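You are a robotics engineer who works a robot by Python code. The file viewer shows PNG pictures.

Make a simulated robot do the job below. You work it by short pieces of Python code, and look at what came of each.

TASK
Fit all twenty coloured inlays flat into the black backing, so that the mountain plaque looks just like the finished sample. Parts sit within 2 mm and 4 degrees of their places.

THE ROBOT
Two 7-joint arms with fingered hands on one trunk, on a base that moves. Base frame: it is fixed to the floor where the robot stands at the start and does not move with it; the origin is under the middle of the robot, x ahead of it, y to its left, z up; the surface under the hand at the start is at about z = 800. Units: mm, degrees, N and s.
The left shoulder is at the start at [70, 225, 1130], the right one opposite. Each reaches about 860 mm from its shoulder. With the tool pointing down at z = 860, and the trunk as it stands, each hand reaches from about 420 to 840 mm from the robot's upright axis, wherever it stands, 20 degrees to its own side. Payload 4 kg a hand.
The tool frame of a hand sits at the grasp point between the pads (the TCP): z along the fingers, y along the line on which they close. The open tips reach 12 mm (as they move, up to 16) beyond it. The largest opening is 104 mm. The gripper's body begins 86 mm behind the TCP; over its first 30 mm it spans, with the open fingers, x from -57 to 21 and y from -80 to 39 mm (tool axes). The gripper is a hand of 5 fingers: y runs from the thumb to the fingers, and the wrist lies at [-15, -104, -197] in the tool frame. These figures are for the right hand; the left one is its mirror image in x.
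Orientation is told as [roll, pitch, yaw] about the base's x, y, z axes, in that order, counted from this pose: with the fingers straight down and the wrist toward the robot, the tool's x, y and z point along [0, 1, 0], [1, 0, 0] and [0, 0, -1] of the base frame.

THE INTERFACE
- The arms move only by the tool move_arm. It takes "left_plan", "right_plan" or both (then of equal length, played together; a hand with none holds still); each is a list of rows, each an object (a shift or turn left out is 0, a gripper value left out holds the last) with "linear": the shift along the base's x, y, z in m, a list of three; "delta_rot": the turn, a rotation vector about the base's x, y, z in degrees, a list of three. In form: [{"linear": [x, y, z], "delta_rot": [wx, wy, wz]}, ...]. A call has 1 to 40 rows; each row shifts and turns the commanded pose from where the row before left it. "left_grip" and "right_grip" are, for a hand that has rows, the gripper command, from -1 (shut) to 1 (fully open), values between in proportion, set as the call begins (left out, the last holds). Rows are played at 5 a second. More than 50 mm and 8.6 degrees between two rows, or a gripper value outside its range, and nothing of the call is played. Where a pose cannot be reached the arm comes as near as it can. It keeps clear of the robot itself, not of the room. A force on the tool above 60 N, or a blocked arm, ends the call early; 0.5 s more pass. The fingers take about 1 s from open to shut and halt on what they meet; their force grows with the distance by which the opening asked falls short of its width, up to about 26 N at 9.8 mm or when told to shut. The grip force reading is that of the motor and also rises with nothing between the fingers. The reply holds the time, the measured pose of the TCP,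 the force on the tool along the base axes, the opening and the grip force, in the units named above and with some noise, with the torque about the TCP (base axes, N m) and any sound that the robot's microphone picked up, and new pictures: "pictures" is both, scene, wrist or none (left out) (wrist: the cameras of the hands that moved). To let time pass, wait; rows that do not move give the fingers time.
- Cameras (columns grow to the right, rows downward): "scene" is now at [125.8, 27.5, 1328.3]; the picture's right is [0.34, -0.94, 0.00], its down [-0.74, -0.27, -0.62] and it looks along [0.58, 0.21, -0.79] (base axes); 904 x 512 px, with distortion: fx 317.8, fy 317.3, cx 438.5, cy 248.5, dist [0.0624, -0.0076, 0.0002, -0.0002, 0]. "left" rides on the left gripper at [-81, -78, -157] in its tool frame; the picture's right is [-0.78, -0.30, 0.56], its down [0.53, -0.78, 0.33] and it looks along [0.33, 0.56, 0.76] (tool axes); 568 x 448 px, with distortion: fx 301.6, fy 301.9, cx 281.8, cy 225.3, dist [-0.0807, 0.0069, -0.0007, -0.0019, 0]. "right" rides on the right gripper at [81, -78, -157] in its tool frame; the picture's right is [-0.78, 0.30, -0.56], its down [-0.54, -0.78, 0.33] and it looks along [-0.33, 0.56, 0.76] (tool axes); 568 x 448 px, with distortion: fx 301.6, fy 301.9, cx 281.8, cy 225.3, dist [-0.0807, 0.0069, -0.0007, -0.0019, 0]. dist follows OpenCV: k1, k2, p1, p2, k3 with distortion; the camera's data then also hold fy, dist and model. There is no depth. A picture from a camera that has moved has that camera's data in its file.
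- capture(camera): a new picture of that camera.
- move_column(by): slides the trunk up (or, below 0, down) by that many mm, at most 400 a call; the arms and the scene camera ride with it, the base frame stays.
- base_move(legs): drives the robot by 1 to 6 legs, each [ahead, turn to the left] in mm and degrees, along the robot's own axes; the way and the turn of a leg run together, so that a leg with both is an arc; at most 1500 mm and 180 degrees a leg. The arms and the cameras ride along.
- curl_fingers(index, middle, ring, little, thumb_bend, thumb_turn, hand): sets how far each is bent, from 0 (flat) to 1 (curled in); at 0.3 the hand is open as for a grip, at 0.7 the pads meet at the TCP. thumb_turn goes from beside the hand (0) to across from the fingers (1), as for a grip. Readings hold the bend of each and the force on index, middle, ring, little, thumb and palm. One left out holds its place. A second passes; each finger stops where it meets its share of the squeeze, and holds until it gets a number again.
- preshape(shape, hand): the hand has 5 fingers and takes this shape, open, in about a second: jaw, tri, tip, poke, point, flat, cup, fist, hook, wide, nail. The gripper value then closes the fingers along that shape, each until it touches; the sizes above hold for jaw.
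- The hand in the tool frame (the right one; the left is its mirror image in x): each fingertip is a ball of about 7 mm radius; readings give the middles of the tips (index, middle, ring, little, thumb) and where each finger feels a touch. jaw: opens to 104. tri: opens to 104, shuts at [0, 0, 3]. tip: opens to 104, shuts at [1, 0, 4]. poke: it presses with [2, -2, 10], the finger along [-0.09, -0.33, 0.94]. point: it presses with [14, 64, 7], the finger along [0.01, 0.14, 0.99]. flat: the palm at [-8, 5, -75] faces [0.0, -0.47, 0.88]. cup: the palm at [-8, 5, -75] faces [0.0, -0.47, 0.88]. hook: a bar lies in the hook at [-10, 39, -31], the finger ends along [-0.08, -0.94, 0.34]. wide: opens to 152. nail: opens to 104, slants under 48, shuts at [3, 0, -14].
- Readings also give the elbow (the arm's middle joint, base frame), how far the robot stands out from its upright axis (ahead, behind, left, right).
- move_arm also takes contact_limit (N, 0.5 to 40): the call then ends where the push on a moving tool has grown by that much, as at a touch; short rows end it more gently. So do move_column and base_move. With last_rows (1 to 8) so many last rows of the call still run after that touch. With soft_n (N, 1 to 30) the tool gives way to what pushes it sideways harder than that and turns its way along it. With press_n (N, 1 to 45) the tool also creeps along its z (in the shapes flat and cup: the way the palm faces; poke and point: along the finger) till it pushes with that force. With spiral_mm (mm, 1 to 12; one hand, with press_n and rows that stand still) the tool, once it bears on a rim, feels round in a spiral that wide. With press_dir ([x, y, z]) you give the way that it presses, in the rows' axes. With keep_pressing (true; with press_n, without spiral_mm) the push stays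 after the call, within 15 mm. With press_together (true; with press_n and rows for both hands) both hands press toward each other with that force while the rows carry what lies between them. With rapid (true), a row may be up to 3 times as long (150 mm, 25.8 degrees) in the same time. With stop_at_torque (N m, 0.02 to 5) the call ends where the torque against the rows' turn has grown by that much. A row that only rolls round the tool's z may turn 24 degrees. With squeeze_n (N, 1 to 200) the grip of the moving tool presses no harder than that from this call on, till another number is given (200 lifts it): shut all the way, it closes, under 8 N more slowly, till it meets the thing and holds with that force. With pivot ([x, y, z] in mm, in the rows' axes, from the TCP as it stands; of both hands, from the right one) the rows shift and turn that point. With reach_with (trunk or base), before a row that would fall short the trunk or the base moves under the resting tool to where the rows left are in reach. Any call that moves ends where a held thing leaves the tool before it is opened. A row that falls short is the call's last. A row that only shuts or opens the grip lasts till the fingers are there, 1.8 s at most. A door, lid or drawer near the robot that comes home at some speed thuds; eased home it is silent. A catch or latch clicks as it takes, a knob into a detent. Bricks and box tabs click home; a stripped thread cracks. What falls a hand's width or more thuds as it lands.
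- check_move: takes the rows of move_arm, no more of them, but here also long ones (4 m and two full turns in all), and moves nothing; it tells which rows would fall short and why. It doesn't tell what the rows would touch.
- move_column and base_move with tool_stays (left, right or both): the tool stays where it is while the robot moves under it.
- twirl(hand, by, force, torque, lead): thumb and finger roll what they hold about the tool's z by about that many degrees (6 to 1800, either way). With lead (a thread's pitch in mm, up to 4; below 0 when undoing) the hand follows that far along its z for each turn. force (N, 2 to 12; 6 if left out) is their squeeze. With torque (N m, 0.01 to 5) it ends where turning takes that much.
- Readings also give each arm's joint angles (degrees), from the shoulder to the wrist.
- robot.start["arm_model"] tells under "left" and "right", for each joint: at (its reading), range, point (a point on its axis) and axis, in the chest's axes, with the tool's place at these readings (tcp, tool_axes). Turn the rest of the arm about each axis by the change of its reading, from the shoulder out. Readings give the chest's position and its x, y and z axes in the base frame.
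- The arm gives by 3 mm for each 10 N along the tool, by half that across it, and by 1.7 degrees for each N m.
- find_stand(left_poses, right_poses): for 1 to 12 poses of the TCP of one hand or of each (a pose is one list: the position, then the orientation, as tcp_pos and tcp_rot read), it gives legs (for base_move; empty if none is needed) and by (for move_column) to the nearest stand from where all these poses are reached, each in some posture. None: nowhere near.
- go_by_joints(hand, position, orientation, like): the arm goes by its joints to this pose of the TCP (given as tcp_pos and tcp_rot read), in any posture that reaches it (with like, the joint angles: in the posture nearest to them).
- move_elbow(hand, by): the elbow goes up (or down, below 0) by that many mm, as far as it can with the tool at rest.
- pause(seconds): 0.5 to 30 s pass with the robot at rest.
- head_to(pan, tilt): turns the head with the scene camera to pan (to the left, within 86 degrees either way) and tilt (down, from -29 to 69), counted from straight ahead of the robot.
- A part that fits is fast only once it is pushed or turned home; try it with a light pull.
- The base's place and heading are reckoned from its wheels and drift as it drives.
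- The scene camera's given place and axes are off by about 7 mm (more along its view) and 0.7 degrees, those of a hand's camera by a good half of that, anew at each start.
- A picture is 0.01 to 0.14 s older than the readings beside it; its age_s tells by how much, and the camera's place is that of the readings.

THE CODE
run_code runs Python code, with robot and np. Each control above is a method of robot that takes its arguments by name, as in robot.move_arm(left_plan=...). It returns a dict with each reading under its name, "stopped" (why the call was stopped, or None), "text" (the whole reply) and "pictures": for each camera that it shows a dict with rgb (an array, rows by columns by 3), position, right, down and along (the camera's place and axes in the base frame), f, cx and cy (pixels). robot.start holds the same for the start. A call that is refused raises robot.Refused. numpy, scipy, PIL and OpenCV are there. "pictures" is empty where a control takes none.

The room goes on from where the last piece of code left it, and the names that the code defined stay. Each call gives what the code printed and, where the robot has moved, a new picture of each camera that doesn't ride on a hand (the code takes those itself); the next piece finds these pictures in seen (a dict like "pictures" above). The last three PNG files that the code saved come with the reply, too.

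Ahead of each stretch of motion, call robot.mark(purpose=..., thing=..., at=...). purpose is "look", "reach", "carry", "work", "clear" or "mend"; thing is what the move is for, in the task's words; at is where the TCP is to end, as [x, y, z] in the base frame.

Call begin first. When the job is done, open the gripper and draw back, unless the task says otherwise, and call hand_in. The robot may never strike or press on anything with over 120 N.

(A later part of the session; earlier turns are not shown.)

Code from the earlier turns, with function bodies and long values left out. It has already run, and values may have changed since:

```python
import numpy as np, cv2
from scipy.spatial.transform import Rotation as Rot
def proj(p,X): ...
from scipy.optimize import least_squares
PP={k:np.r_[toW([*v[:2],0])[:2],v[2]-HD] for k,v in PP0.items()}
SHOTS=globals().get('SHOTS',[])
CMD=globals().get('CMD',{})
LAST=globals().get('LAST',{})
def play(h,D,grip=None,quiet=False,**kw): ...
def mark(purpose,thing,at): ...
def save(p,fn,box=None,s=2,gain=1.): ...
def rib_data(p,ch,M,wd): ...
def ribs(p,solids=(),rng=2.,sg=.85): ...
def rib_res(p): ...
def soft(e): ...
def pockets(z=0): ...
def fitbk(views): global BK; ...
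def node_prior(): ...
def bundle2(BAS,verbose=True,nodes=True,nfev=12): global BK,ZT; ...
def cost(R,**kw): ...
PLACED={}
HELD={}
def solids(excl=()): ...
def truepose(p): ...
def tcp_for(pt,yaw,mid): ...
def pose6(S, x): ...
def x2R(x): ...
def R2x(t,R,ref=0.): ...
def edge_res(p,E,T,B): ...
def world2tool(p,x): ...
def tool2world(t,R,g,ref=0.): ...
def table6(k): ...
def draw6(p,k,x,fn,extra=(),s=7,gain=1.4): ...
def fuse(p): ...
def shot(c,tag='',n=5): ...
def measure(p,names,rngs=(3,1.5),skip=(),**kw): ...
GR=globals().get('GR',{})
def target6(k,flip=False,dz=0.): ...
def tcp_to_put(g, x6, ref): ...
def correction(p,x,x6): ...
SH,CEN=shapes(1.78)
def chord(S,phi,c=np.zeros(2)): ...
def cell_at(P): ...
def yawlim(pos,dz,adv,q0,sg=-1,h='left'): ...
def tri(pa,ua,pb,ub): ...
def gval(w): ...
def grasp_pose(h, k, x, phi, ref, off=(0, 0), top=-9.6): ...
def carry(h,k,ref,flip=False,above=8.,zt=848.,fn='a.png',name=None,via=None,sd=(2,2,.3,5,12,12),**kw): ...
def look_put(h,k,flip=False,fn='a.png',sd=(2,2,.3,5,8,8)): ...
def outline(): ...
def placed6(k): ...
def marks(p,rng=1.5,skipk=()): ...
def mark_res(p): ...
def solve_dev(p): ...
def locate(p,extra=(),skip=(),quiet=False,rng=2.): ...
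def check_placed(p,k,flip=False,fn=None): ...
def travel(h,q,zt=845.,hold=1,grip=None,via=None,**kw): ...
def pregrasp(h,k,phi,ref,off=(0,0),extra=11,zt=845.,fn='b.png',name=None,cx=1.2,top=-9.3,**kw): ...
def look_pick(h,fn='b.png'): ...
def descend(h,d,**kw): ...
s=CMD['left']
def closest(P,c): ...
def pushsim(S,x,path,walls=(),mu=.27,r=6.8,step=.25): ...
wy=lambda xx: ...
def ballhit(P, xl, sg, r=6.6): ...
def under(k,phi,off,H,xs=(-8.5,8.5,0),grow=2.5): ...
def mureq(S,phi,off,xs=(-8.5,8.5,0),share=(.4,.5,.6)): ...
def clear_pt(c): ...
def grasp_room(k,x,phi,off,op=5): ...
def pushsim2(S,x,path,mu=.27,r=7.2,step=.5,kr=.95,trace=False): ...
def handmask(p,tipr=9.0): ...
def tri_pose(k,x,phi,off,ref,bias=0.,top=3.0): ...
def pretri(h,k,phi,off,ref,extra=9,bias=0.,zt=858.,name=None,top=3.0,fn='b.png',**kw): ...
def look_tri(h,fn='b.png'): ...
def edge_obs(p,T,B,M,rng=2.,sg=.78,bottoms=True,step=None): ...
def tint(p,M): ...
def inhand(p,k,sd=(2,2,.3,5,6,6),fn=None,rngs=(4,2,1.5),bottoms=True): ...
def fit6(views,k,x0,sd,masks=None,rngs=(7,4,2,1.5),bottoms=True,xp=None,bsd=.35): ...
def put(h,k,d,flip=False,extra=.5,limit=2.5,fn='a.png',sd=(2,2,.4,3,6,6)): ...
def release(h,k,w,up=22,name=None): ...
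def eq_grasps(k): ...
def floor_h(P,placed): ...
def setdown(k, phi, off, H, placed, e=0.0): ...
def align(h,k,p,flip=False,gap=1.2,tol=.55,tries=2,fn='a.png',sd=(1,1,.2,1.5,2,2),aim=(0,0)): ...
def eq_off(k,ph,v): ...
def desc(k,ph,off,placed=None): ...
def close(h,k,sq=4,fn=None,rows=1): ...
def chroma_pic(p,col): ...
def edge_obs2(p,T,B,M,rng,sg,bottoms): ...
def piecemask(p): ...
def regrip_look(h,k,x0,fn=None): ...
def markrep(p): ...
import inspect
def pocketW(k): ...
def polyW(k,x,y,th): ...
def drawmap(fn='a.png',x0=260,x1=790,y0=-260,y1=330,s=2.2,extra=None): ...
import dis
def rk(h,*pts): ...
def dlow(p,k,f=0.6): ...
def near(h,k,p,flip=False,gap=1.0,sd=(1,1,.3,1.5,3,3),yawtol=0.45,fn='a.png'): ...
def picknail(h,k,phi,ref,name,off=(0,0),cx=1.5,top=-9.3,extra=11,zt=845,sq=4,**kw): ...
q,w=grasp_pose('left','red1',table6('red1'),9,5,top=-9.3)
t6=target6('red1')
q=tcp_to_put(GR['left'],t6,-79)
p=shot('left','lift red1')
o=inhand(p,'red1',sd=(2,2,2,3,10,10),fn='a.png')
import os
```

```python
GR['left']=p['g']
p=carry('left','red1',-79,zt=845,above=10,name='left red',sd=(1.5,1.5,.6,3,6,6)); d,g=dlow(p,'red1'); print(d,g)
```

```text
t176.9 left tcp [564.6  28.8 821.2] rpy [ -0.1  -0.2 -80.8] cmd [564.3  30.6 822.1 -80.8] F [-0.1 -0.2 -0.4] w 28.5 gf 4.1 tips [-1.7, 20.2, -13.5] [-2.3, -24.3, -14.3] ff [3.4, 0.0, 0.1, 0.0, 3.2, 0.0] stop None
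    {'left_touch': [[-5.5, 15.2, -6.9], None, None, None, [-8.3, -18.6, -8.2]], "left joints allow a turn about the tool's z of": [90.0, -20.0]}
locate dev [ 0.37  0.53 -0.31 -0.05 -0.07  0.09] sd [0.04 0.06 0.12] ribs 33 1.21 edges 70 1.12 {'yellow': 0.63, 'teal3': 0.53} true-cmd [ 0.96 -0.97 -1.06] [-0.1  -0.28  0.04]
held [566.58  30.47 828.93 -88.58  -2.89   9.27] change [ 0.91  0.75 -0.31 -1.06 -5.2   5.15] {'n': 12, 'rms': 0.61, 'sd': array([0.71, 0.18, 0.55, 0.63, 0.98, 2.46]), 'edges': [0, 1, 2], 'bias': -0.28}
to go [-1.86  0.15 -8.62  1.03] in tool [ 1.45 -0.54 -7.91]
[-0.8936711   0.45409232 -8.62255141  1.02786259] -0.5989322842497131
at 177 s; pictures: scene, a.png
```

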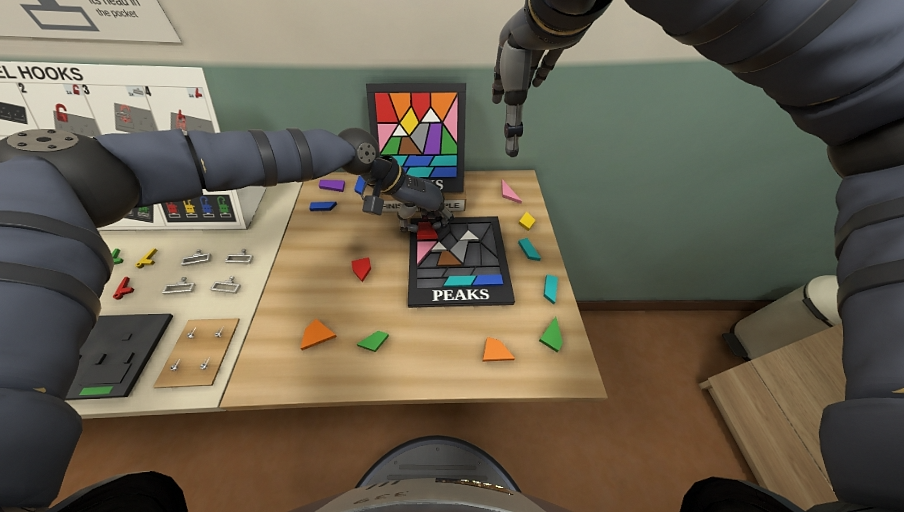

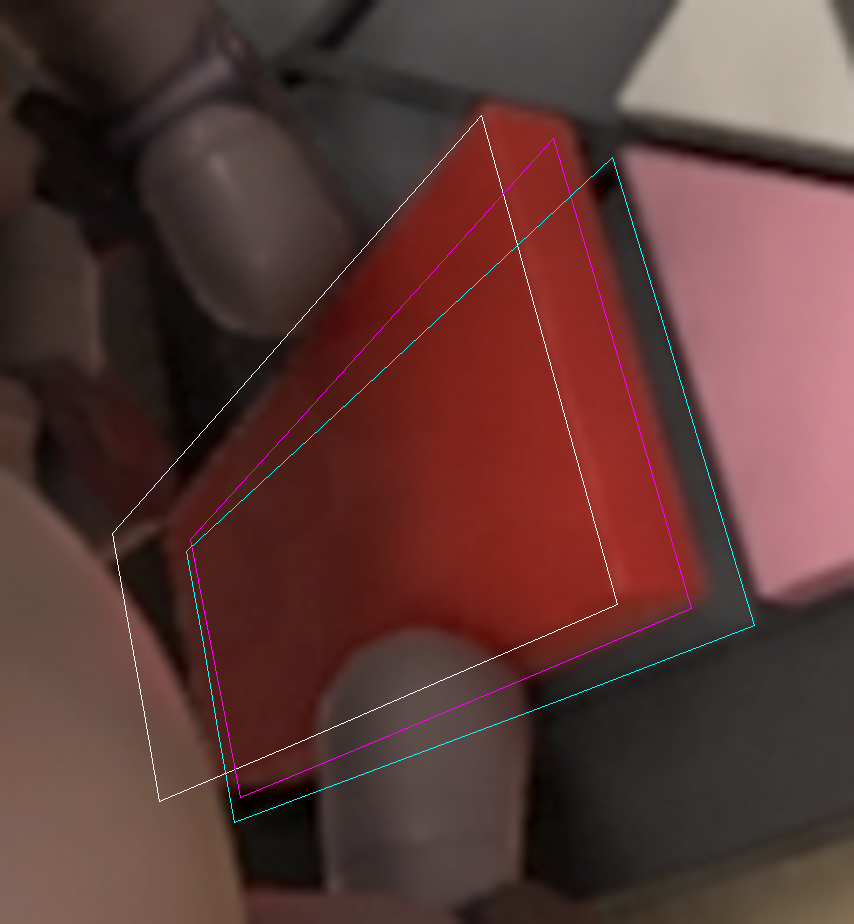

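```python
x0=p['x'].copy()
S=SH['red1']
best=[]
for ty in (15,22,30):
    xs=x0.copy(); xs[5]=ty; xs[4]=-3; xs[2]=829.5-7*np.sin(np.radians(ty)); xs[0]=565.5
    m=piecemask(p,pose6(S,xs)) if piecemask.__code__.co_argcount==2 else None
    try:
        x,info=fit6([p],'red1',xs,(2,2,2,4,6,8),rngs=(6,4,2,1.5))
        print(ty,np.round(x,2),info); best.append((info['rms']/max(info['n'],1)**.5,x))
    except Exception as e: print('err',e)
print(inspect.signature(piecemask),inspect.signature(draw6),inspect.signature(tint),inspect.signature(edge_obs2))
save(p,'b.png',(220,190,380,370),5,1.6)
```

```text
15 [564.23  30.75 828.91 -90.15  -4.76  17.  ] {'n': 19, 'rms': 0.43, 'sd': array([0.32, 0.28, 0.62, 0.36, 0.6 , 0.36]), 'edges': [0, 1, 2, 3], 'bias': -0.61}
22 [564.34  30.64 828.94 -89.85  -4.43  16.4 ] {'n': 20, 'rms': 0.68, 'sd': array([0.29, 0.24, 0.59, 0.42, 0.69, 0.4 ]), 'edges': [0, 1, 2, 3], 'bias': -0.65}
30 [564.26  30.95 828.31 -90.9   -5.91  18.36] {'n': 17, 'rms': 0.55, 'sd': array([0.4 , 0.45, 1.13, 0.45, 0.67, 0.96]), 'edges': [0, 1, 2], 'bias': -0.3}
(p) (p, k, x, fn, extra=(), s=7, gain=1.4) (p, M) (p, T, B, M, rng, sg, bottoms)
at 177 s; pictures: b.png
```

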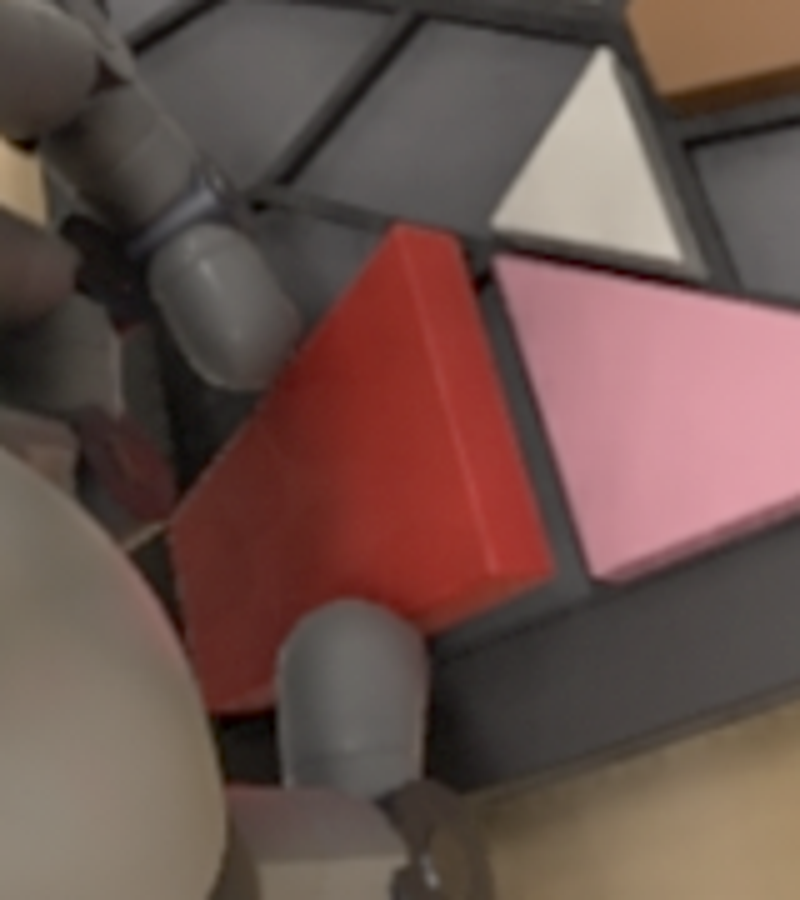

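```python
x,info=fit6([p],'red1',np.r_[564.3,30.7,828.9,-90,-4.6,17],(2,2,2,4,6,8),rngs=(2,1.5,1.5)); print(x,info)
p['x']=x; p['g']=world2tool(p,x) if world2tool.__code__.co_argcount==2 else None
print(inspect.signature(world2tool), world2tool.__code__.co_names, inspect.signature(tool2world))
o=np.array(pose6(S,x)); t=np.array(pose6(S,target6('red1')))
print(np.round(o,1)); print(np.round(o[1]-t[1],2))
draw6(p,'red1',x,'a.png',extra=[t[1]+[0,0,4]])
tp,tR=truepose(p)[:2]; print(tp)
for c in ([-5.5,15.5,-7],[-8,-18.8,-7.8]): print(tp+tR@np.array(c))
```

```text
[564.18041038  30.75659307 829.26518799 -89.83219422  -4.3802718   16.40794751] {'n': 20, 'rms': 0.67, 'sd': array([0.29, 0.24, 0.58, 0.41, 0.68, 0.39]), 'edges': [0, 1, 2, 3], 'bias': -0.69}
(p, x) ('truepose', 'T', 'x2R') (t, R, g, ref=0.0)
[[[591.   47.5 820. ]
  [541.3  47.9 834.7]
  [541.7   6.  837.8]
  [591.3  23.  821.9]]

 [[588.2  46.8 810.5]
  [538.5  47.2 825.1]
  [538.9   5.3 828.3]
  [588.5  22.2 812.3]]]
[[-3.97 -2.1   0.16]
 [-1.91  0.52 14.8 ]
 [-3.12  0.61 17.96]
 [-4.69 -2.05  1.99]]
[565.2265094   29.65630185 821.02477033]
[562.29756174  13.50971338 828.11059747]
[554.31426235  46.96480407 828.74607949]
at 177 s; pictures: a.png
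```

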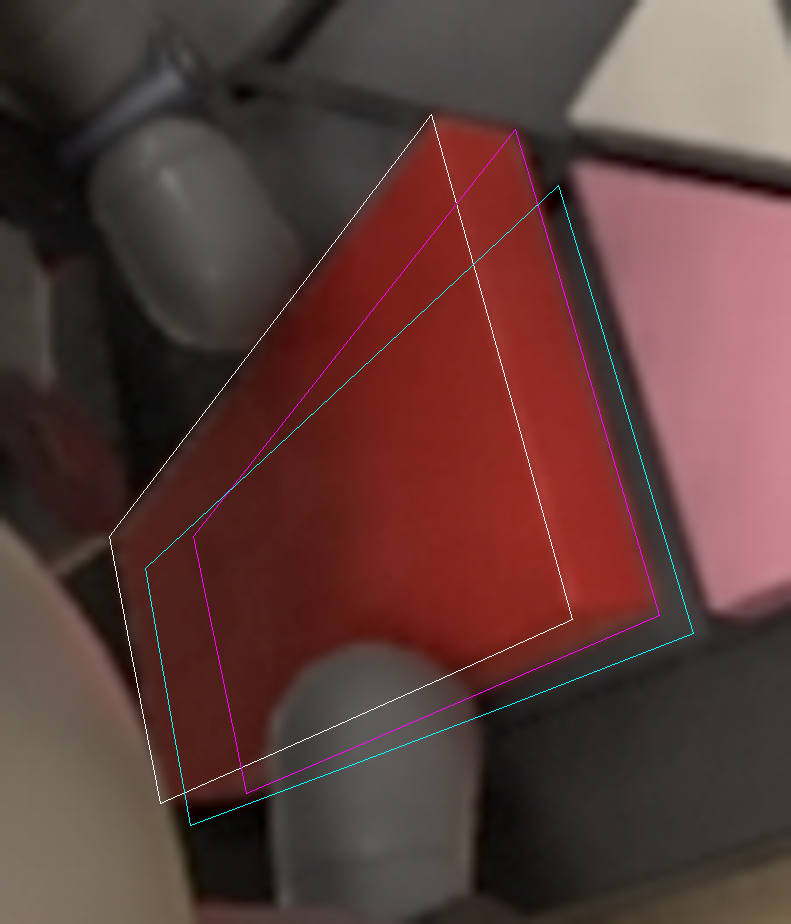

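```python
uv=np.array([[398,226],[456,235],[495,577],[552,570],[170,522],[207,712]])/5+[220,190]-0.5
idx=[(0,2),(1,2),(0,1),(1,1),(0,3),(0,0)]
C=np.array([tp+tR@np.array(c) for c in ([-5.5,15.5,-7],[-8,-18.8,-7.6])])
def res(x):
    o=np.array(pose6(S,x)); P_=np.array([o[a][b] for a,b in idx]); u=proj(p,P_)
    n=np.cross(o[0][1]-o[0][0],o[0][2]-o[0][0]); n/=np.linalg.norm(n)*np.sign(n[2])
    dd=(o[0][0]-C)@n
    return np.r_[(u-uv).ravel()/0.7,(dd-1.5)/0.8]
s_=least_squares(res,x); print(np.round(s_.x,2),np.round(s_.fun,1)); xm=s_.x
def level(k,x,C):
    o=np.array(pose6(SH[k],x)); n=np.cross(o[0][1]-o[0][0],o[0][2]-o[0][0]); n/=np.linalg.norm(n)*np.sign(n[2])
    ax=np.cross(n,[0,0,1]); a=np.arcsin(np.linalg.norm(ax)); Rl=Rot.from_rotvec(ax/np.linalg.norm(ax)*a).as_matrix()
    c=C.mean(0); return (o-c)@Rl.T+c
for xx in (x,xm):
    L_=level('red1',xx,C); print(np.round(L_[1]-t[1],2), np.round(np.array(pose6(S,xx))[1]-t[1],2))
draw6(p,'red1',xm,'a.png',extra=[t[1]+[0,0,4]])
```

```text
[564.69  29.97 827.45 -89.33  -3.24  16.92] [-0.6 -1.1 -0.  -0.4 -0.5 -0.3  1.1  1.3  0.1  0.5 -0.6 -0.1 -0.7 -0.6]
[[-0.33 -1.13 10.61]
 [-0.37  0.93 10.61]
 [-2.04  0.9  10.61]
 [-1.31 -1.15 10.61]] [[-3.97 -2.1   0.16]
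 [-1.91  0.52 14.8 ]
 [-3.12  0.61 17.96]
 [-4.69 -2.05  1.99]]
[[ 0.52 -1.54  9.02]
 [ 0.48  0.07  9.02]
 [-0.83  0.04  9.02]
 [-0.24 -1.56  9.02]] [[-3.73 -2.35 -1.53]
 [-1.52 -0.31 13.58]
 [-2.49 -0.28 15.82]
 [-4.3  -2.33 -0.24]]
at 177 s; pictures: a.png
```

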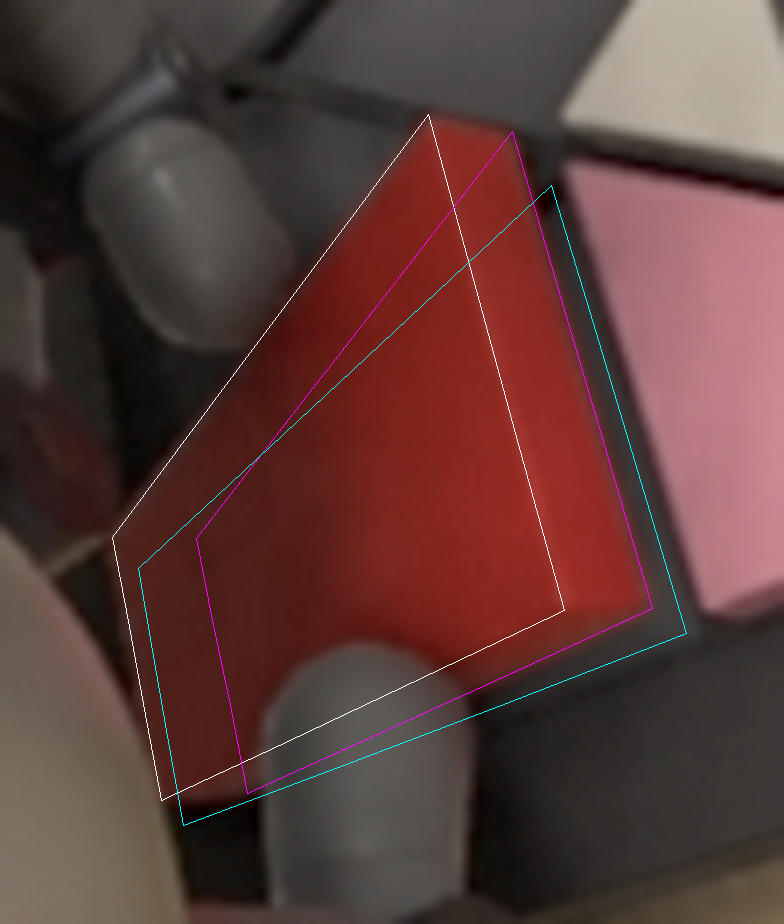

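```python
p['x']=(x+xm)/2; p['g']=world2tool(p,p['x']); GR['left']=p['g']
r=play('left',[[.4,.3,-1,1.0],[.3,.3,-1.5,1.0],[0,0,-1.5,0],[0,0,-1,0],[0,0,0,0]],contact_limit=3)
def refit(h,k,x0,sd,fn='a.png',flip=False,rngs=(5,3,2,1.5),tag='refit'):
    p=shot(h,tag); 
    p['dev']=np.zeros(6) if 'dev' not in p else p['dev']
    locate(p,extra=[pose6(SH[k],x0)])
    x,info=fit6([p],k,x0,sd,masks=[piecemask(p)],rngs=rngs); p['x']=x; p['g']=world2tool(p,x)
    t=np.array(pose6(SH[k],target6(k,flip))); print(np.round(x,2),info); print(np.round(np.array(pose6(SH[k],x))[1]-t[1],2))
    draw6(p,k,x,fn,extra=[t[1]+[0,0,4]]); return p
x0=np.r_[565.3,30.6,824.5,-87.6,-2,9]
try: p=refit('left','red1',x0,(1.5,1.5,1.5,2,3,4))
except Exception as e:
    import traceback; traceback.print_exc()
```

```text
t178.1 left tcp [566.2  31.4 816.8] rpy [ -0.1  -0.1 -78.9] cmd [565.   31.2 817.1 -78.8] F [-0.3 -0.5 -0.4] w 28.5 gf 3.8 tips [-1.7, 20.2, -13.5] [-2.3, -24.3, -14.3] ff [3.4, 0.0, 0.0, 0.0, 3.1, 0.1] stop None
    {'left_touch': [[-5.3, 16.1, -6.9], None, None, None, [-7.6, -18.9, -7.6]], "left joints allow a turn about the tool's z of": [90.0, -10.0]}
locate dev [ 0.29 -0.52  0.45 -0.04 -0.02  0.07] sd [0.04 0.06 0.11] ribs 29 0.71 edges 72 1.18 {'yellow': 0.61, 'teal3': 0.62} true-cmd [ 1.65 -0.32 -0.09] [-0.11 -0.22 -0.1 ]
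[565.86  31.09 823.91 -86.49  -1.16   6.99] {'n': 17, 'rms': 0.58, 'sd': array([0.39, 0.29, 0.76, 0.45, 0.87, 0.67]), 'edges': [0, 1, 2], 'bias': 0.34}
[[-0.62  0.71 -0.  ]
 [-0.18 -0.18  6.36]
 [ 0.63 -0.14  6.91]
 [-0.14  0.74  0.31]]
at 178 s; pictures: scene, a.png
```

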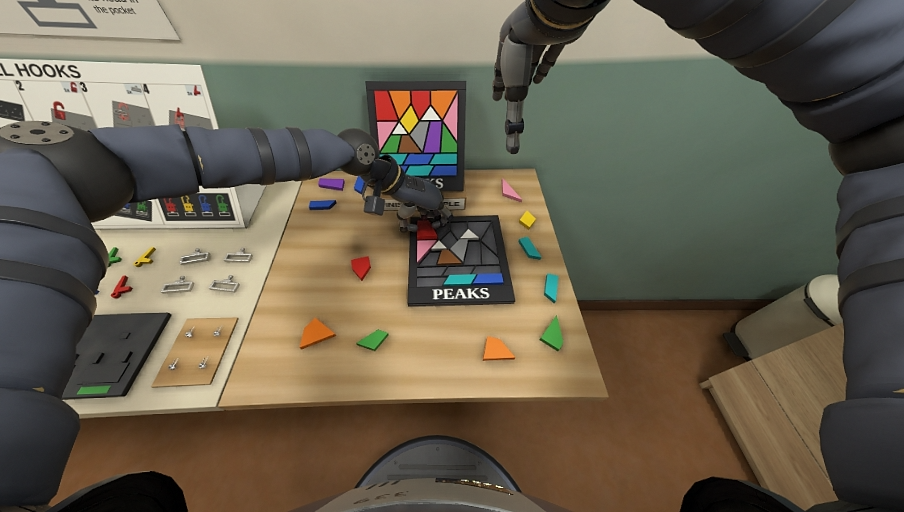

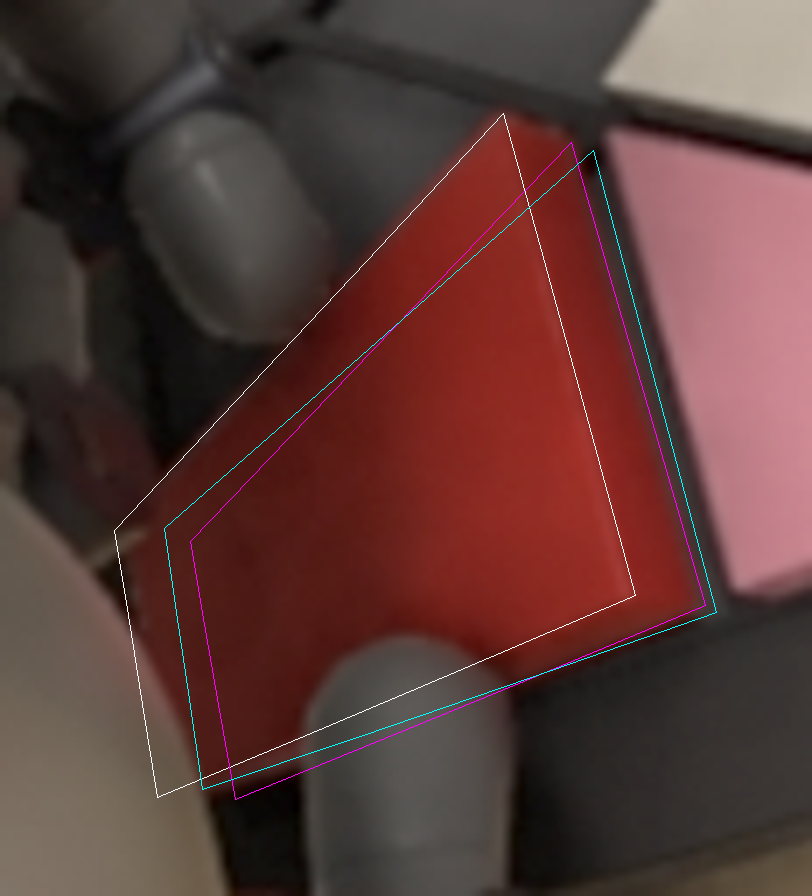

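```python
GR['left']=p['g']
r=play('left',[[-.3,-.1,-1.5,0],[0,0,-1.3,0],[0,0,-1.2,0],[0,0,-.8,0],[0,0,0,0]],contact_limit=3)
p=refit('left','red1',np.r_[565.0,30.8,820.8,-87.3,0,1.5],(1.5,1.5,1.5,2,3,4))
```

```text
t179.3 left tcp [564.5  31.  813.5] rpy [ -0.1  -0.1 -78.9] cmd [564.7  31.1 812.3 -78.8] F [-0.6 -2.8  0.6] w 28.9 gf 4.5 tips [-1.3, 21.0, -14.5] [-2.6, -23.2, -15.3] ff [4.9, 0.0, 0.0, 0.0, 2.8, 0.0] stop None
    {'left_touch': [[-6.0, 16.8, -7.1], None, None, None, [-7.0, -18.5, -8.1]], "left joints allow a turn about the tool's z of": [90.0, -10.0]}
locate dev [ 0.86 -0.14  0.05 -0.05 -0.04  0.05] sd [0.04 0.06 0.11] ribs 28 0.75 edges 69 1.12 {'yellow': 0.64, 'teal3': 0.46} true-cmd [ 1.23 -0.02  1.17] [-0.09 -0.17 -0.13]
[564.14  30.48 821.27 -88.05  -1.5    4.36] {'n': 20, 'rms': 0.44, 'sd': array([0.34, 0.26, 0.82, 0.23, 0.49, 0.71]), 'edges': [0, 1, 2], 'bias': -0.27}
[[-1.26 -0.7  -1.58]
 [-1.13 -0.2   2.41]
 [-1.46 -0.2   3.41]
 [-1.46 -0.7  -1.  ]]
at 179 s; pictures: scene, a.png
```

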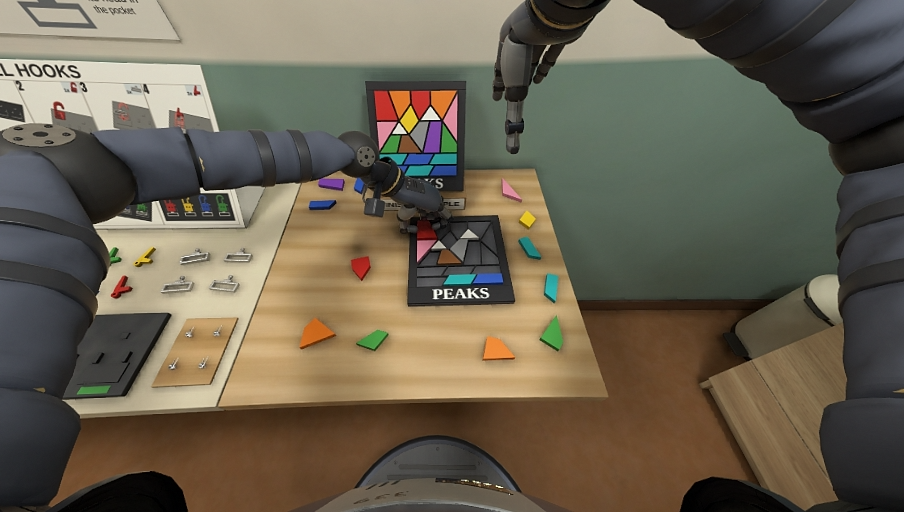

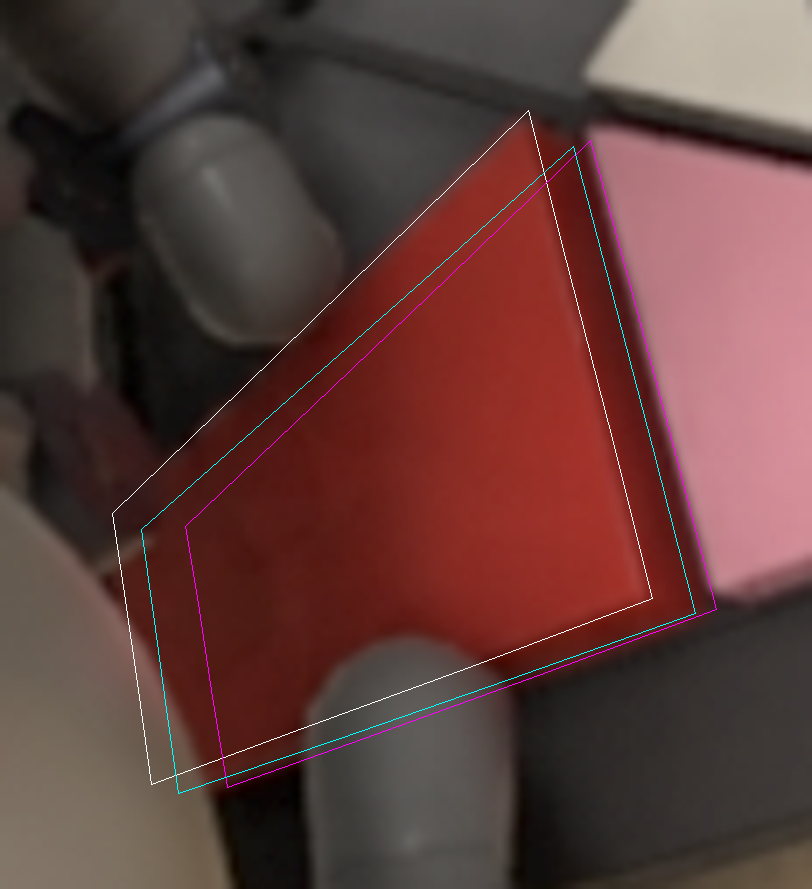

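```python
r=release('left','red1',42,up=28,name='left red'); p=shot('left','after red1'); print(check_placed(p,'red1',fn='a.png'))
```

```text
locate dev [ 0.69  0.44 -0.55 -0.09 -0.   -0.02] sd [0.05 0.06 0.1 ] ribs 35 1.27 edges 73 1.08 {'yellow': 0.42, 'teal3': 0.3} true-cmd [ 1.78 -0.64 -0.34] [-0.15 -0.23 -0.19]
placed red1 flat fit [ 0.52 -0.04  1.01] 21 1.35 [0, 1, 2, 3] free [ 0.3  -0.16 -0.01  0.16 -0.42  2.33] 0.4 [0.44 0.27 0.89 0.2  0.57 0.39]
(array([565.22436764,  30.60105727, 820.3065123 , -86.54338661,  -0.00671463,   0.02149026]), array([565.0038692 ,  30.48128412, 820.29971585, -87.39693289,  -0.42275409,   2.33192679]))
at 181 s; pictures: scene, a.png
```

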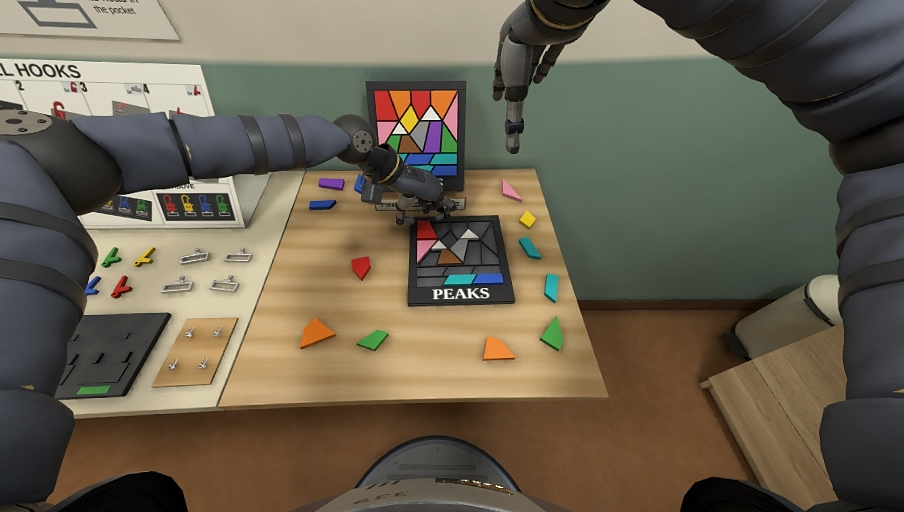

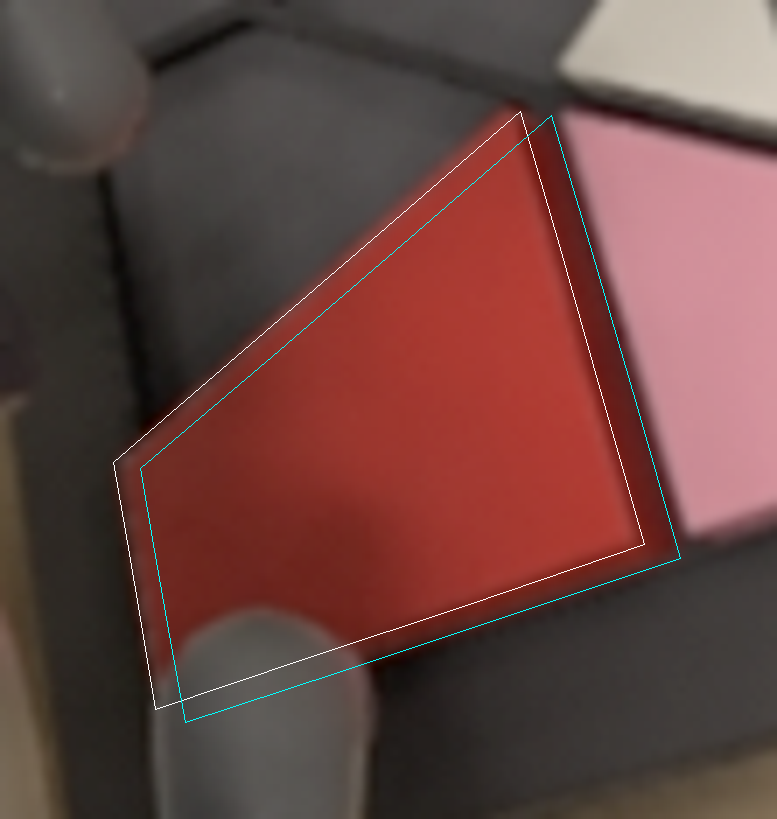

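```python
print(type(SHOTS),len(SHOTS),[ (i,s.get('tag')) for i,s in enumerate(SHOTS)][-14:])
pa=p
pk=[s for s in SHOTS if s.get('tag','').startswith('pre red1')][-1]
def edgeres(p,k,x,mask=None):
    T_,B_=pose6(SH[k],x); ob=edge_obs2(p,T_,B_,mask if mask is not None else p.get('mask'),2.5,0.6,True); return ob
try:
    ob=edgeres(pk,'red1',table6('red1'),handmask(pk)); print(type(ob),len(ob)); print(ob[:3])
except Exception as e:
    import traceback; traceback.print_exc()
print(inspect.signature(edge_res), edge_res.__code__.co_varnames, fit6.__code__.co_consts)
x,info=fit6([pk],'red1',table6('red1'),(3,3,3,3,5,5),rngs=(3,2,1.5)); print(np.round(x-table6('red1'),2),info)
draw6(pk,'red1',table6('red1'),'b.png',s=8)
```

```text
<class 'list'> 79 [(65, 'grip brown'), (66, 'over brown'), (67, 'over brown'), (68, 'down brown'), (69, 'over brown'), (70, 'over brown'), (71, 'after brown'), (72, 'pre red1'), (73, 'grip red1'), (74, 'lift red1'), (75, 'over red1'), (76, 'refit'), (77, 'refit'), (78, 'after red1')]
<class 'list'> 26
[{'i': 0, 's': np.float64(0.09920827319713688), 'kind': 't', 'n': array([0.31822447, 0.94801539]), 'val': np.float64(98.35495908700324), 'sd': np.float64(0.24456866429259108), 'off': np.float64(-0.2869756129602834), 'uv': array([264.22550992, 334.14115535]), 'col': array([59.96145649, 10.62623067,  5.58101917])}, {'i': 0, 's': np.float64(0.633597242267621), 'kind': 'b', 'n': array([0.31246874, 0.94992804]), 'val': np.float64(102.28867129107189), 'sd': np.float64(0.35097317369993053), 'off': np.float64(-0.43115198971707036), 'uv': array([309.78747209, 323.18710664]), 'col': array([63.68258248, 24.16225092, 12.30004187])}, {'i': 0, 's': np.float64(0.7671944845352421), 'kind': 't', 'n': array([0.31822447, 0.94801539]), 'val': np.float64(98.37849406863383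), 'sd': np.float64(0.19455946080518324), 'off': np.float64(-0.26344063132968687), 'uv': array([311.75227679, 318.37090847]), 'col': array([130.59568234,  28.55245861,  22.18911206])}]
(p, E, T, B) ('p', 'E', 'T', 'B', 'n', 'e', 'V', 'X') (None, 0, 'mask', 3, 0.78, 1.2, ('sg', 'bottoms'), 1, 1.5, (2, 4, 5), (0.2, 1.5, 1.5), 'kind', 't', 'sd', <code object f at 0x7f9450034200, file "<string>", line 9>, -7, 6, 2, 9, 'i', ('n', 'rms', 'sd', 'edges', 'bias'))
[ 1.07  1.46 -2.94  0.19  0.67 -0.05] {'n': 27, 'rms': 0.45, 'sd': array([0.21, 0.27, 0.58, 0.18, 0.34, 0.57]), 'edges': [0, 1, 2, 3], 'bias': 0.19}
at 181 s; pictures: b.png
```

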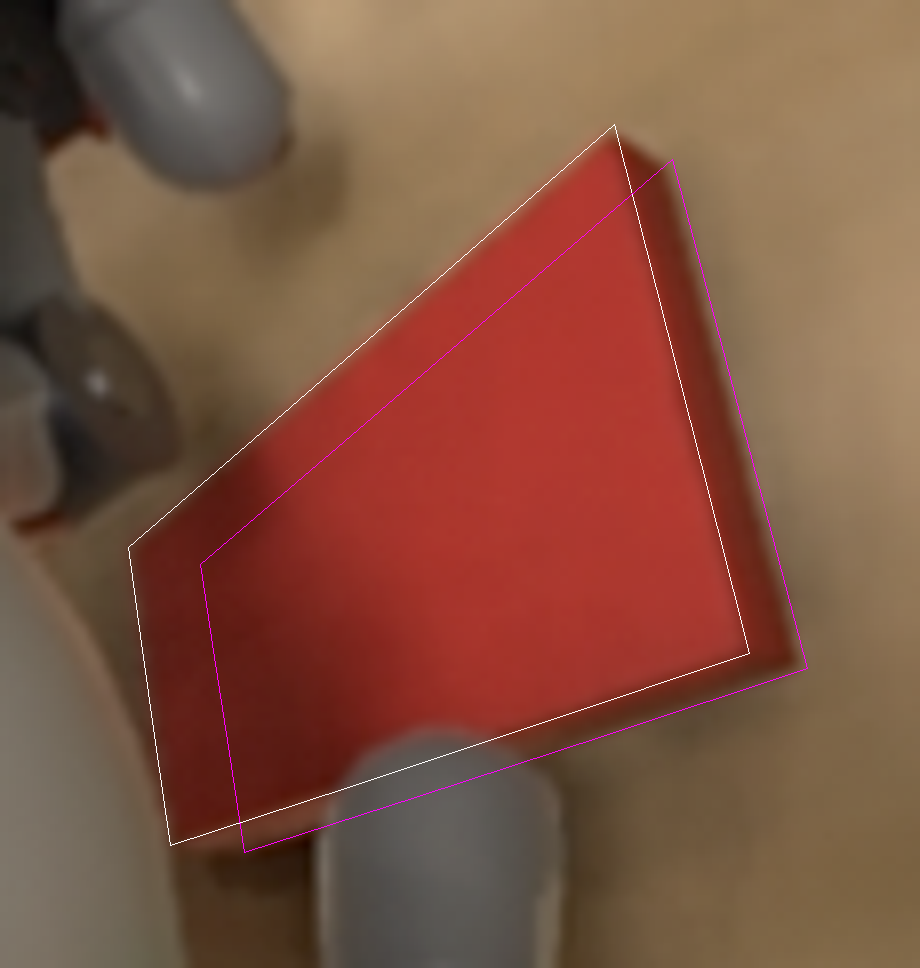

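```python
PLACED['red1']=np.array([565.3,30.5,-87.3])
CX=2.3
q,w=grasp_pose('left','green1',table6('green1'),153.5,-135,top=-9.3); print(q,w)
s=rk('left',[q[0],q[1],845,q[3]],q,[q[0],q[1],845,q[3]],[494,18,845,-114],[494,18,813,-114]); print(s[:300])
if s.startswith('every'): p=picknail('left','green1',153.5,-135,'left green',cx=2.3)
```

```text
Traceback (most recent call last):
  File "code117", line 3, in <module>
    q,w=grasp_pose('left','green1',table6('green1'),153.5,-135,top=-9.3); print(q,w)
        ~~~~~~~~~~^^^^^^^^^^^^^^^^^^^^^^^^^^^^^^^^^^^^^^^^^^^^^^^^^^^^^^
TypeError: 'float' object is not subscriptable
at 181 s; pictures: none, as the robot has not moved
```

```python
ins=list(dis.get_instructions(grasp_pose)); i=[j for j,a in enumerate(ins) if a.argval=='CX'][0]
print([(a.opname,a.argval) for a in ins[i-4:i+16]])
ins=list(dis.get_instructions(pregrasp)); print([(a.opname,a.argval) for a in ins[:130]])
```

```text
[('LOAD_GLOBAL', 'np'), ('LOAD_ATTR', 'r_'), ('LOAD_GLOBAL', 'tcp_for'), ('LOAD_FAST_LOAD_FAST', ('c', 'yaw')), ('LOAD_GLOBAL', 'CX'), ('LOAD_FAST', 'h'), ('BINARY_SUBSCR', None), ('LOAD_CONST', -1.0), ('BUILD_LIST', 2), ('CALL', 3), ('LOAD_GLOBAL', 'ZT'), ('LOAD_FAST', 'top'), ('BINARY_OP', 0), ('LOAD_FAST', 'yaw'), ('BUILD_TUPLE', 3), ('BINARY_SUBSCR', None), ('LOAD_FAST', 'A'), ('LOAD_CONST', 0), ('BINARY_SUBSCR', None), ('LOAD_FAST', 'B')]
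[('RESUME', 0), ('LOAD_FAST_LOAD_FAST', ('cx', 'h')), ('LOAD_CONST', 'left'), ('COMPARE_OP', '=='), ('POP_JUMP_IF_FALSE', 18), ('LOAD_CONST', 1), ('JUMP_FORWARD', 20), ('LOAD_CONST', -1), ('BINARY_OP', 5), ('LOAD_GLOBAL', 'CX'), ('LOAD_FAST', 'h'), ('STORE_SUBSCR', None), ('LOAD_FAST_LOAD_FAST', ('k', 'phi')), ('LOAD_FAST_LOAD_FAST', ('ref', 'off')), ('LOAD_FAST', 'top'), ('BUILD_TUPLE', 5), ('LOAD_GLOBAL', 'GP'), ('LOAD_FAST', 'h'), ('STORE_SUBSCR', None), ('LOAD_GLOBAL', 'grasp_pose'), ('LOAD_FAST_LOAD_FAST', ('h', 'k')), ('LOAD_GLOBAL', 'table6'), ('LOAD_FAST', 'k'), ('CALL', 1), ('LOAD_FAST_LOAD_FAST', ('phi', 'ref')), ('LOAD_FAST_LOAD_FAST', ('off', 'top')), ('CALL', 7), ('UNPACK_SEQUENCE', 2), ('STORE_FAST_STORE_FAST', ('q', 'w')), ('LOAD_GLOBAL', 'mark'), ('LOAD_CONST', 'reach'), ('LOAD_FAST', 'name'), ('COPY', 1), ('TO_BOOL', None), ('POP_JUMP_IF_TRUE', 152), ('POP_TOP', None), ('LOAD_FAST', 'k'), ('LOAD_CONST', ' inlay'), ('BINARY_OP', 0), ('LOAD_FAST', 'q'), ('CALL', 3), ('POP_TOP', None), ('LOAD_CONST', 813), ('LOAD_FAST', 'q'), ('LOAD_CONST', 2), ('STORE_SUBSCR', None), ('LOAD_GLOBAL', 'travel'), ('LOAD_FAST_LOAD_FAST', ('h', 'q')), ('LOAD_FAST', 'zt'), ('BUILD_TUPLE', 3), ('LOAD_CONST', 'grip'), ('LOAD_GLOBAL', 'gval'), ('LOAD_GLOBAL', 'min'), ('LOAD_FAST_LOAD_FAST', ('w', 'extra')), ('BINARY_OP', 0), ('LOAD_CONST', 47), ('CALL', 2), ('CALL', 1), ('BUILD_MAP', 1), ('LOAD_FAST', 'kw'), ('DICT_MERGE', 1), ('CALL_FUNCTION_EX', 1), ('STORE_FAST', 'r'), ('LOAD_GLOBAL', 'look_pick'), ('LOAD_FAST_LOAD_FAST', ('h', 'fn')), ('CALL', 2), ('RETURN_VALUE', None)]
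at 181 s; pictures: none, as the robot has not moved
```

```python
CX={'left':2.3,'right':-1.2}
q,w=grasp_pose('left','green1',table6('green1'),153.5,-135,top=-9.3); print(q,w)
s=rk('left',[q[0],q[1],845,q[3]],q,[q[0],q[1],845,q[3]],[494,18,845,-114],[494,18,813,-114]); print(s[:300])
if s.startswith('every'): p=picknail('left','green1',153.5,-135,'left green',cx=2.3)
```

```text
[ 325.75267182  110.40308574  800.71081477 -134.026062  ] 24.437969775995654
every row is in reach
left fingertips at the last pose, as now bent (base frame): [[621.0, 134.0, 827.0], [651.0, 147.0, 860.0], [665.0, 138.0, 869.0], [674.0, 131.0, 873.0], [664.0, 172.0, 828.0]]
t184.4 left tcp [324.8 111.8 813.1] rpy [  -0.4   -0.1 -134.1] cmd [ 325.8  110.4  813.  -134. ] F [-0.4  0.4 -0.5] w 36.6 gf 0.0 tips [-2.1, 24.8, -13.7] [-1.2, -26.2, -14.8] ff [0.0, 0.0, 0.0, 0.1, 0.1, 0.0] stop None
    {"left joints allow a turn about the tool's z of": [160.0, -80.0]}
locate dev [ 0.01 -0.29  0.23 -0.01 -0.01 -0.01] sd [0.6  0.44 0.38] ribs 1 0.14 edges 0  {} true-cmd [-0.48  0.86  0.1 ] [-0.4  -0.09 -0.12]
pick green1 [-0.55  0.25 -0.21] {'n': 18, 'rms': 0.27, 'sd': array([0.05, 0.08, 0.05, 0.18, 0.05, 0.05]), 'edges': [0, 1, 2, 3], 'bias': -0.09}
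to go [ -0.07  -0.61 -12.38  -0.1 ] width 24.4
t185.5 left tcp [325.7 109.3 797.7] rpy [  -0.4   -0.1 -134.1] cmd [ 325.7  109.8  800.1 -134.1] F [-0.2  0.  -0.8] w 36.6 gf 0.0 tips [-2.1, 24.8, -13.7] [-1.2, -26.2, -14.8] ff [0.0, 0.0, 0.0, 0.1, 0.0, 0.0] stop None
    {"left joints allow a turn about the tool's z of": [160.0, -80.0]}
t186.8 left tcp [326.1 110.1 799.4] rpy [  -0.4    0.  -134.1] cmd [ 325.7  109.8  800.1 -134.1] F [0.8 0.4 2. ] w 22.0 gf 3.8 tips [-3.1, 17.3, -14.0] [-1.6, -20.2, -14.7] ff [3.3, 0.0, 0.1, 0.0, 4.5, 0.0] stop None
    {'left_mean force': [0.18, 0.08, 0.42], 'left_touch': [[-4.0, 13.4, -10.0], None, None, None, [-5.9, -13.7, -10.2]], "left joints allow a turn about the tool's z of": [160.0, -80.0]}
[[-3.1, 17.3, -14.0], [9.1, -4.1, -50.4]]
locate dev [0. 0. 0. 0. 0. 0.] sd [0.6 0.6 0.5] ribs 0  edges 0  {} true-cmd [ 0.43  0.85 -0.9 ] [-0.39 -0.    0.08]
gripped green1 [ 0.32 -0.22  0.    0.07 -0.04 -0.01] {'n': 8, 'rms': 0.34, 'sd': array([0.13, 0.44, 0.05, 0.35, 0.39, 0.4 ]), 'edges': [0, 1], 'bias': -0.02} in tool [  1.96  -1.51 -10.81]
at 187 s; pictures: scene, c.png, b.png
```

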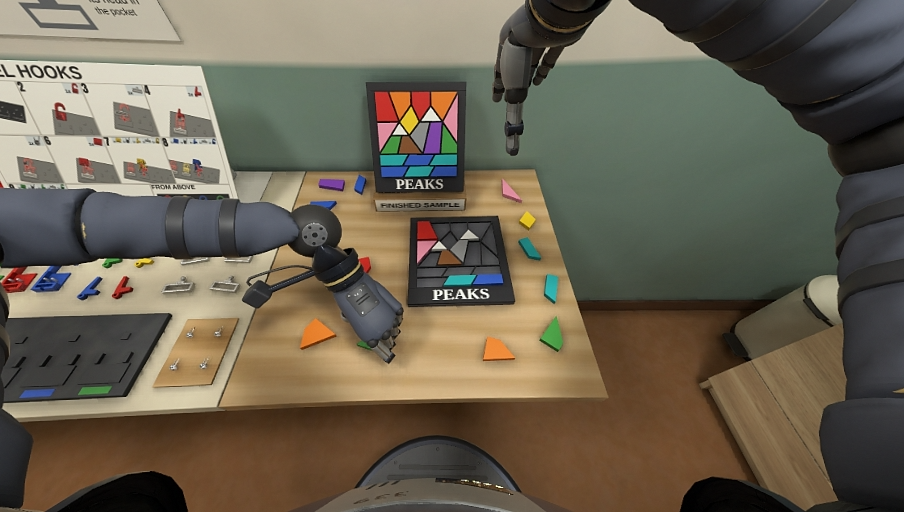

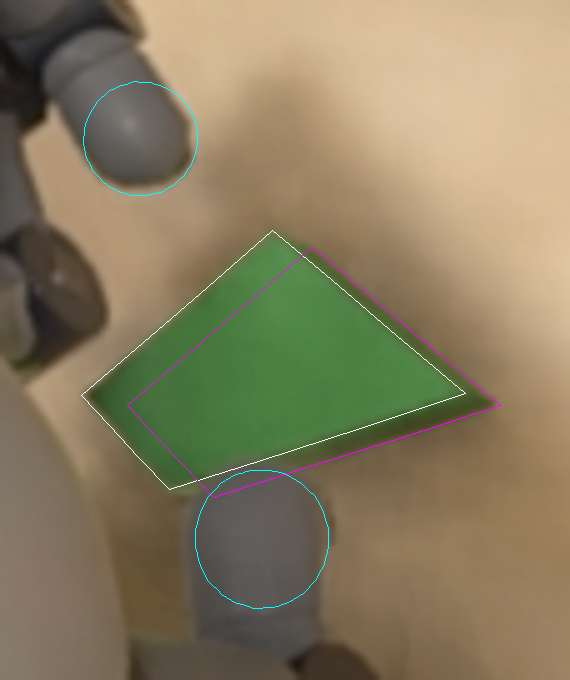

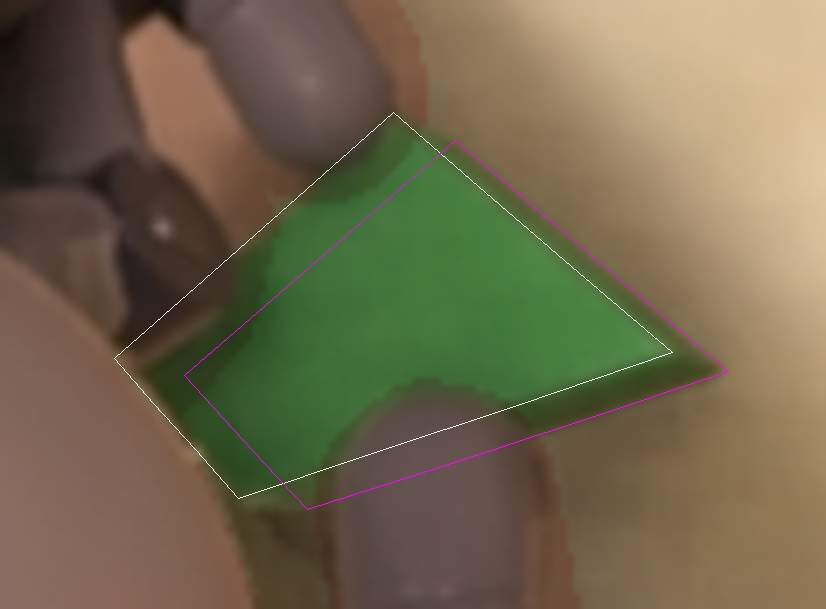

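```python
PP['green1']=np.array([p['x'][0],p['x'][1],p['x'][3]]) if 'x' in p else PP['green1']
print(PP['green1'])
yaw=CMD['left'][3]; ux=np.array([-np.sin(np.radians(yaw)),np.cos(np.radians(yaw))])
sh=ux*8.0
mark('mend','left green inlay',CMD['left'][:3]+np.r_[sh,1])
HELD.pop('left',None)
r=play('left',[[0,0,0,0],[sh[0]*.5,sh[1]*.5,.5,0],[sh[0]*.5,sh[1]*.5,.3,0],[0,0,0,0]],grip=gval(34))
p=close('left','green1',sq=4,fn='b.png',rows=1)
```

```text
[328.62581693 110.32127241 252.32911512]
t188.6 left tcp [330.6 104.  799.3] rpy [  -0.4   -0.1 -134.1] cmd [ 331.4  104.2  800.9 -134.1] F [ 0.1 -0.3  0.4] w 34.8 gf 0.0 tips [-0.9, 24.8, -14.0] [-1.3, -25.2, -15.4] ff [0.0, 0.1, 0.0, 0.1, 0.0, 0.0] stop None
    {"left joints allow a turn about the tool's z of": [160.0, -90.0]}
t189.9 left tcp [330.8 104.  799.8] rpy [  -0.4   -0.1 -134.1] cmd [ 331.4  104.2  800.9 -134.1] F [0.9 1.2 2.2] w 18.8 gf 4.2 tips [-3.4, 15.4, -14.2] [-2.2, -18.8, -15.8] ff [4.4, 0.1, 0.1, 0.0, 5.3, 0.0] stop None
    {'left_mean force': [0.08, 0.17, 0.74], 'left_touch': [[-5.2, 9.8, -9.2], None, None, None, [-6.8, -14.1, -8.8]], "left joints allow a turn about the tool's z of": [160.0, -90.0]}
[[-3.4, 15.4, -14.2], [9.1, -3.7, -49.0]]
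locate dev [0. 0. 0. 0. 0. 0.] sd [0.6 0.6 0.5] ribs 0  edges 0  {} true-cmd [-0.62  0.27 -1.14] [-0.38 -0.04  0.06]
gripped green1 [-0.68  0.9  -0.    0.68  0.1  -0.01] {'n': 11, 'rms': 0.26, 'sd': array([0.06, 0.12, 0.05, 0.24, 0.38, 0.39]), 'edges': [0, 1, 2, 3], 'bias': -0.22} in tool [ -6.79  -2.83 -10.19]
at 190 s; pictures: scene, b.png
```

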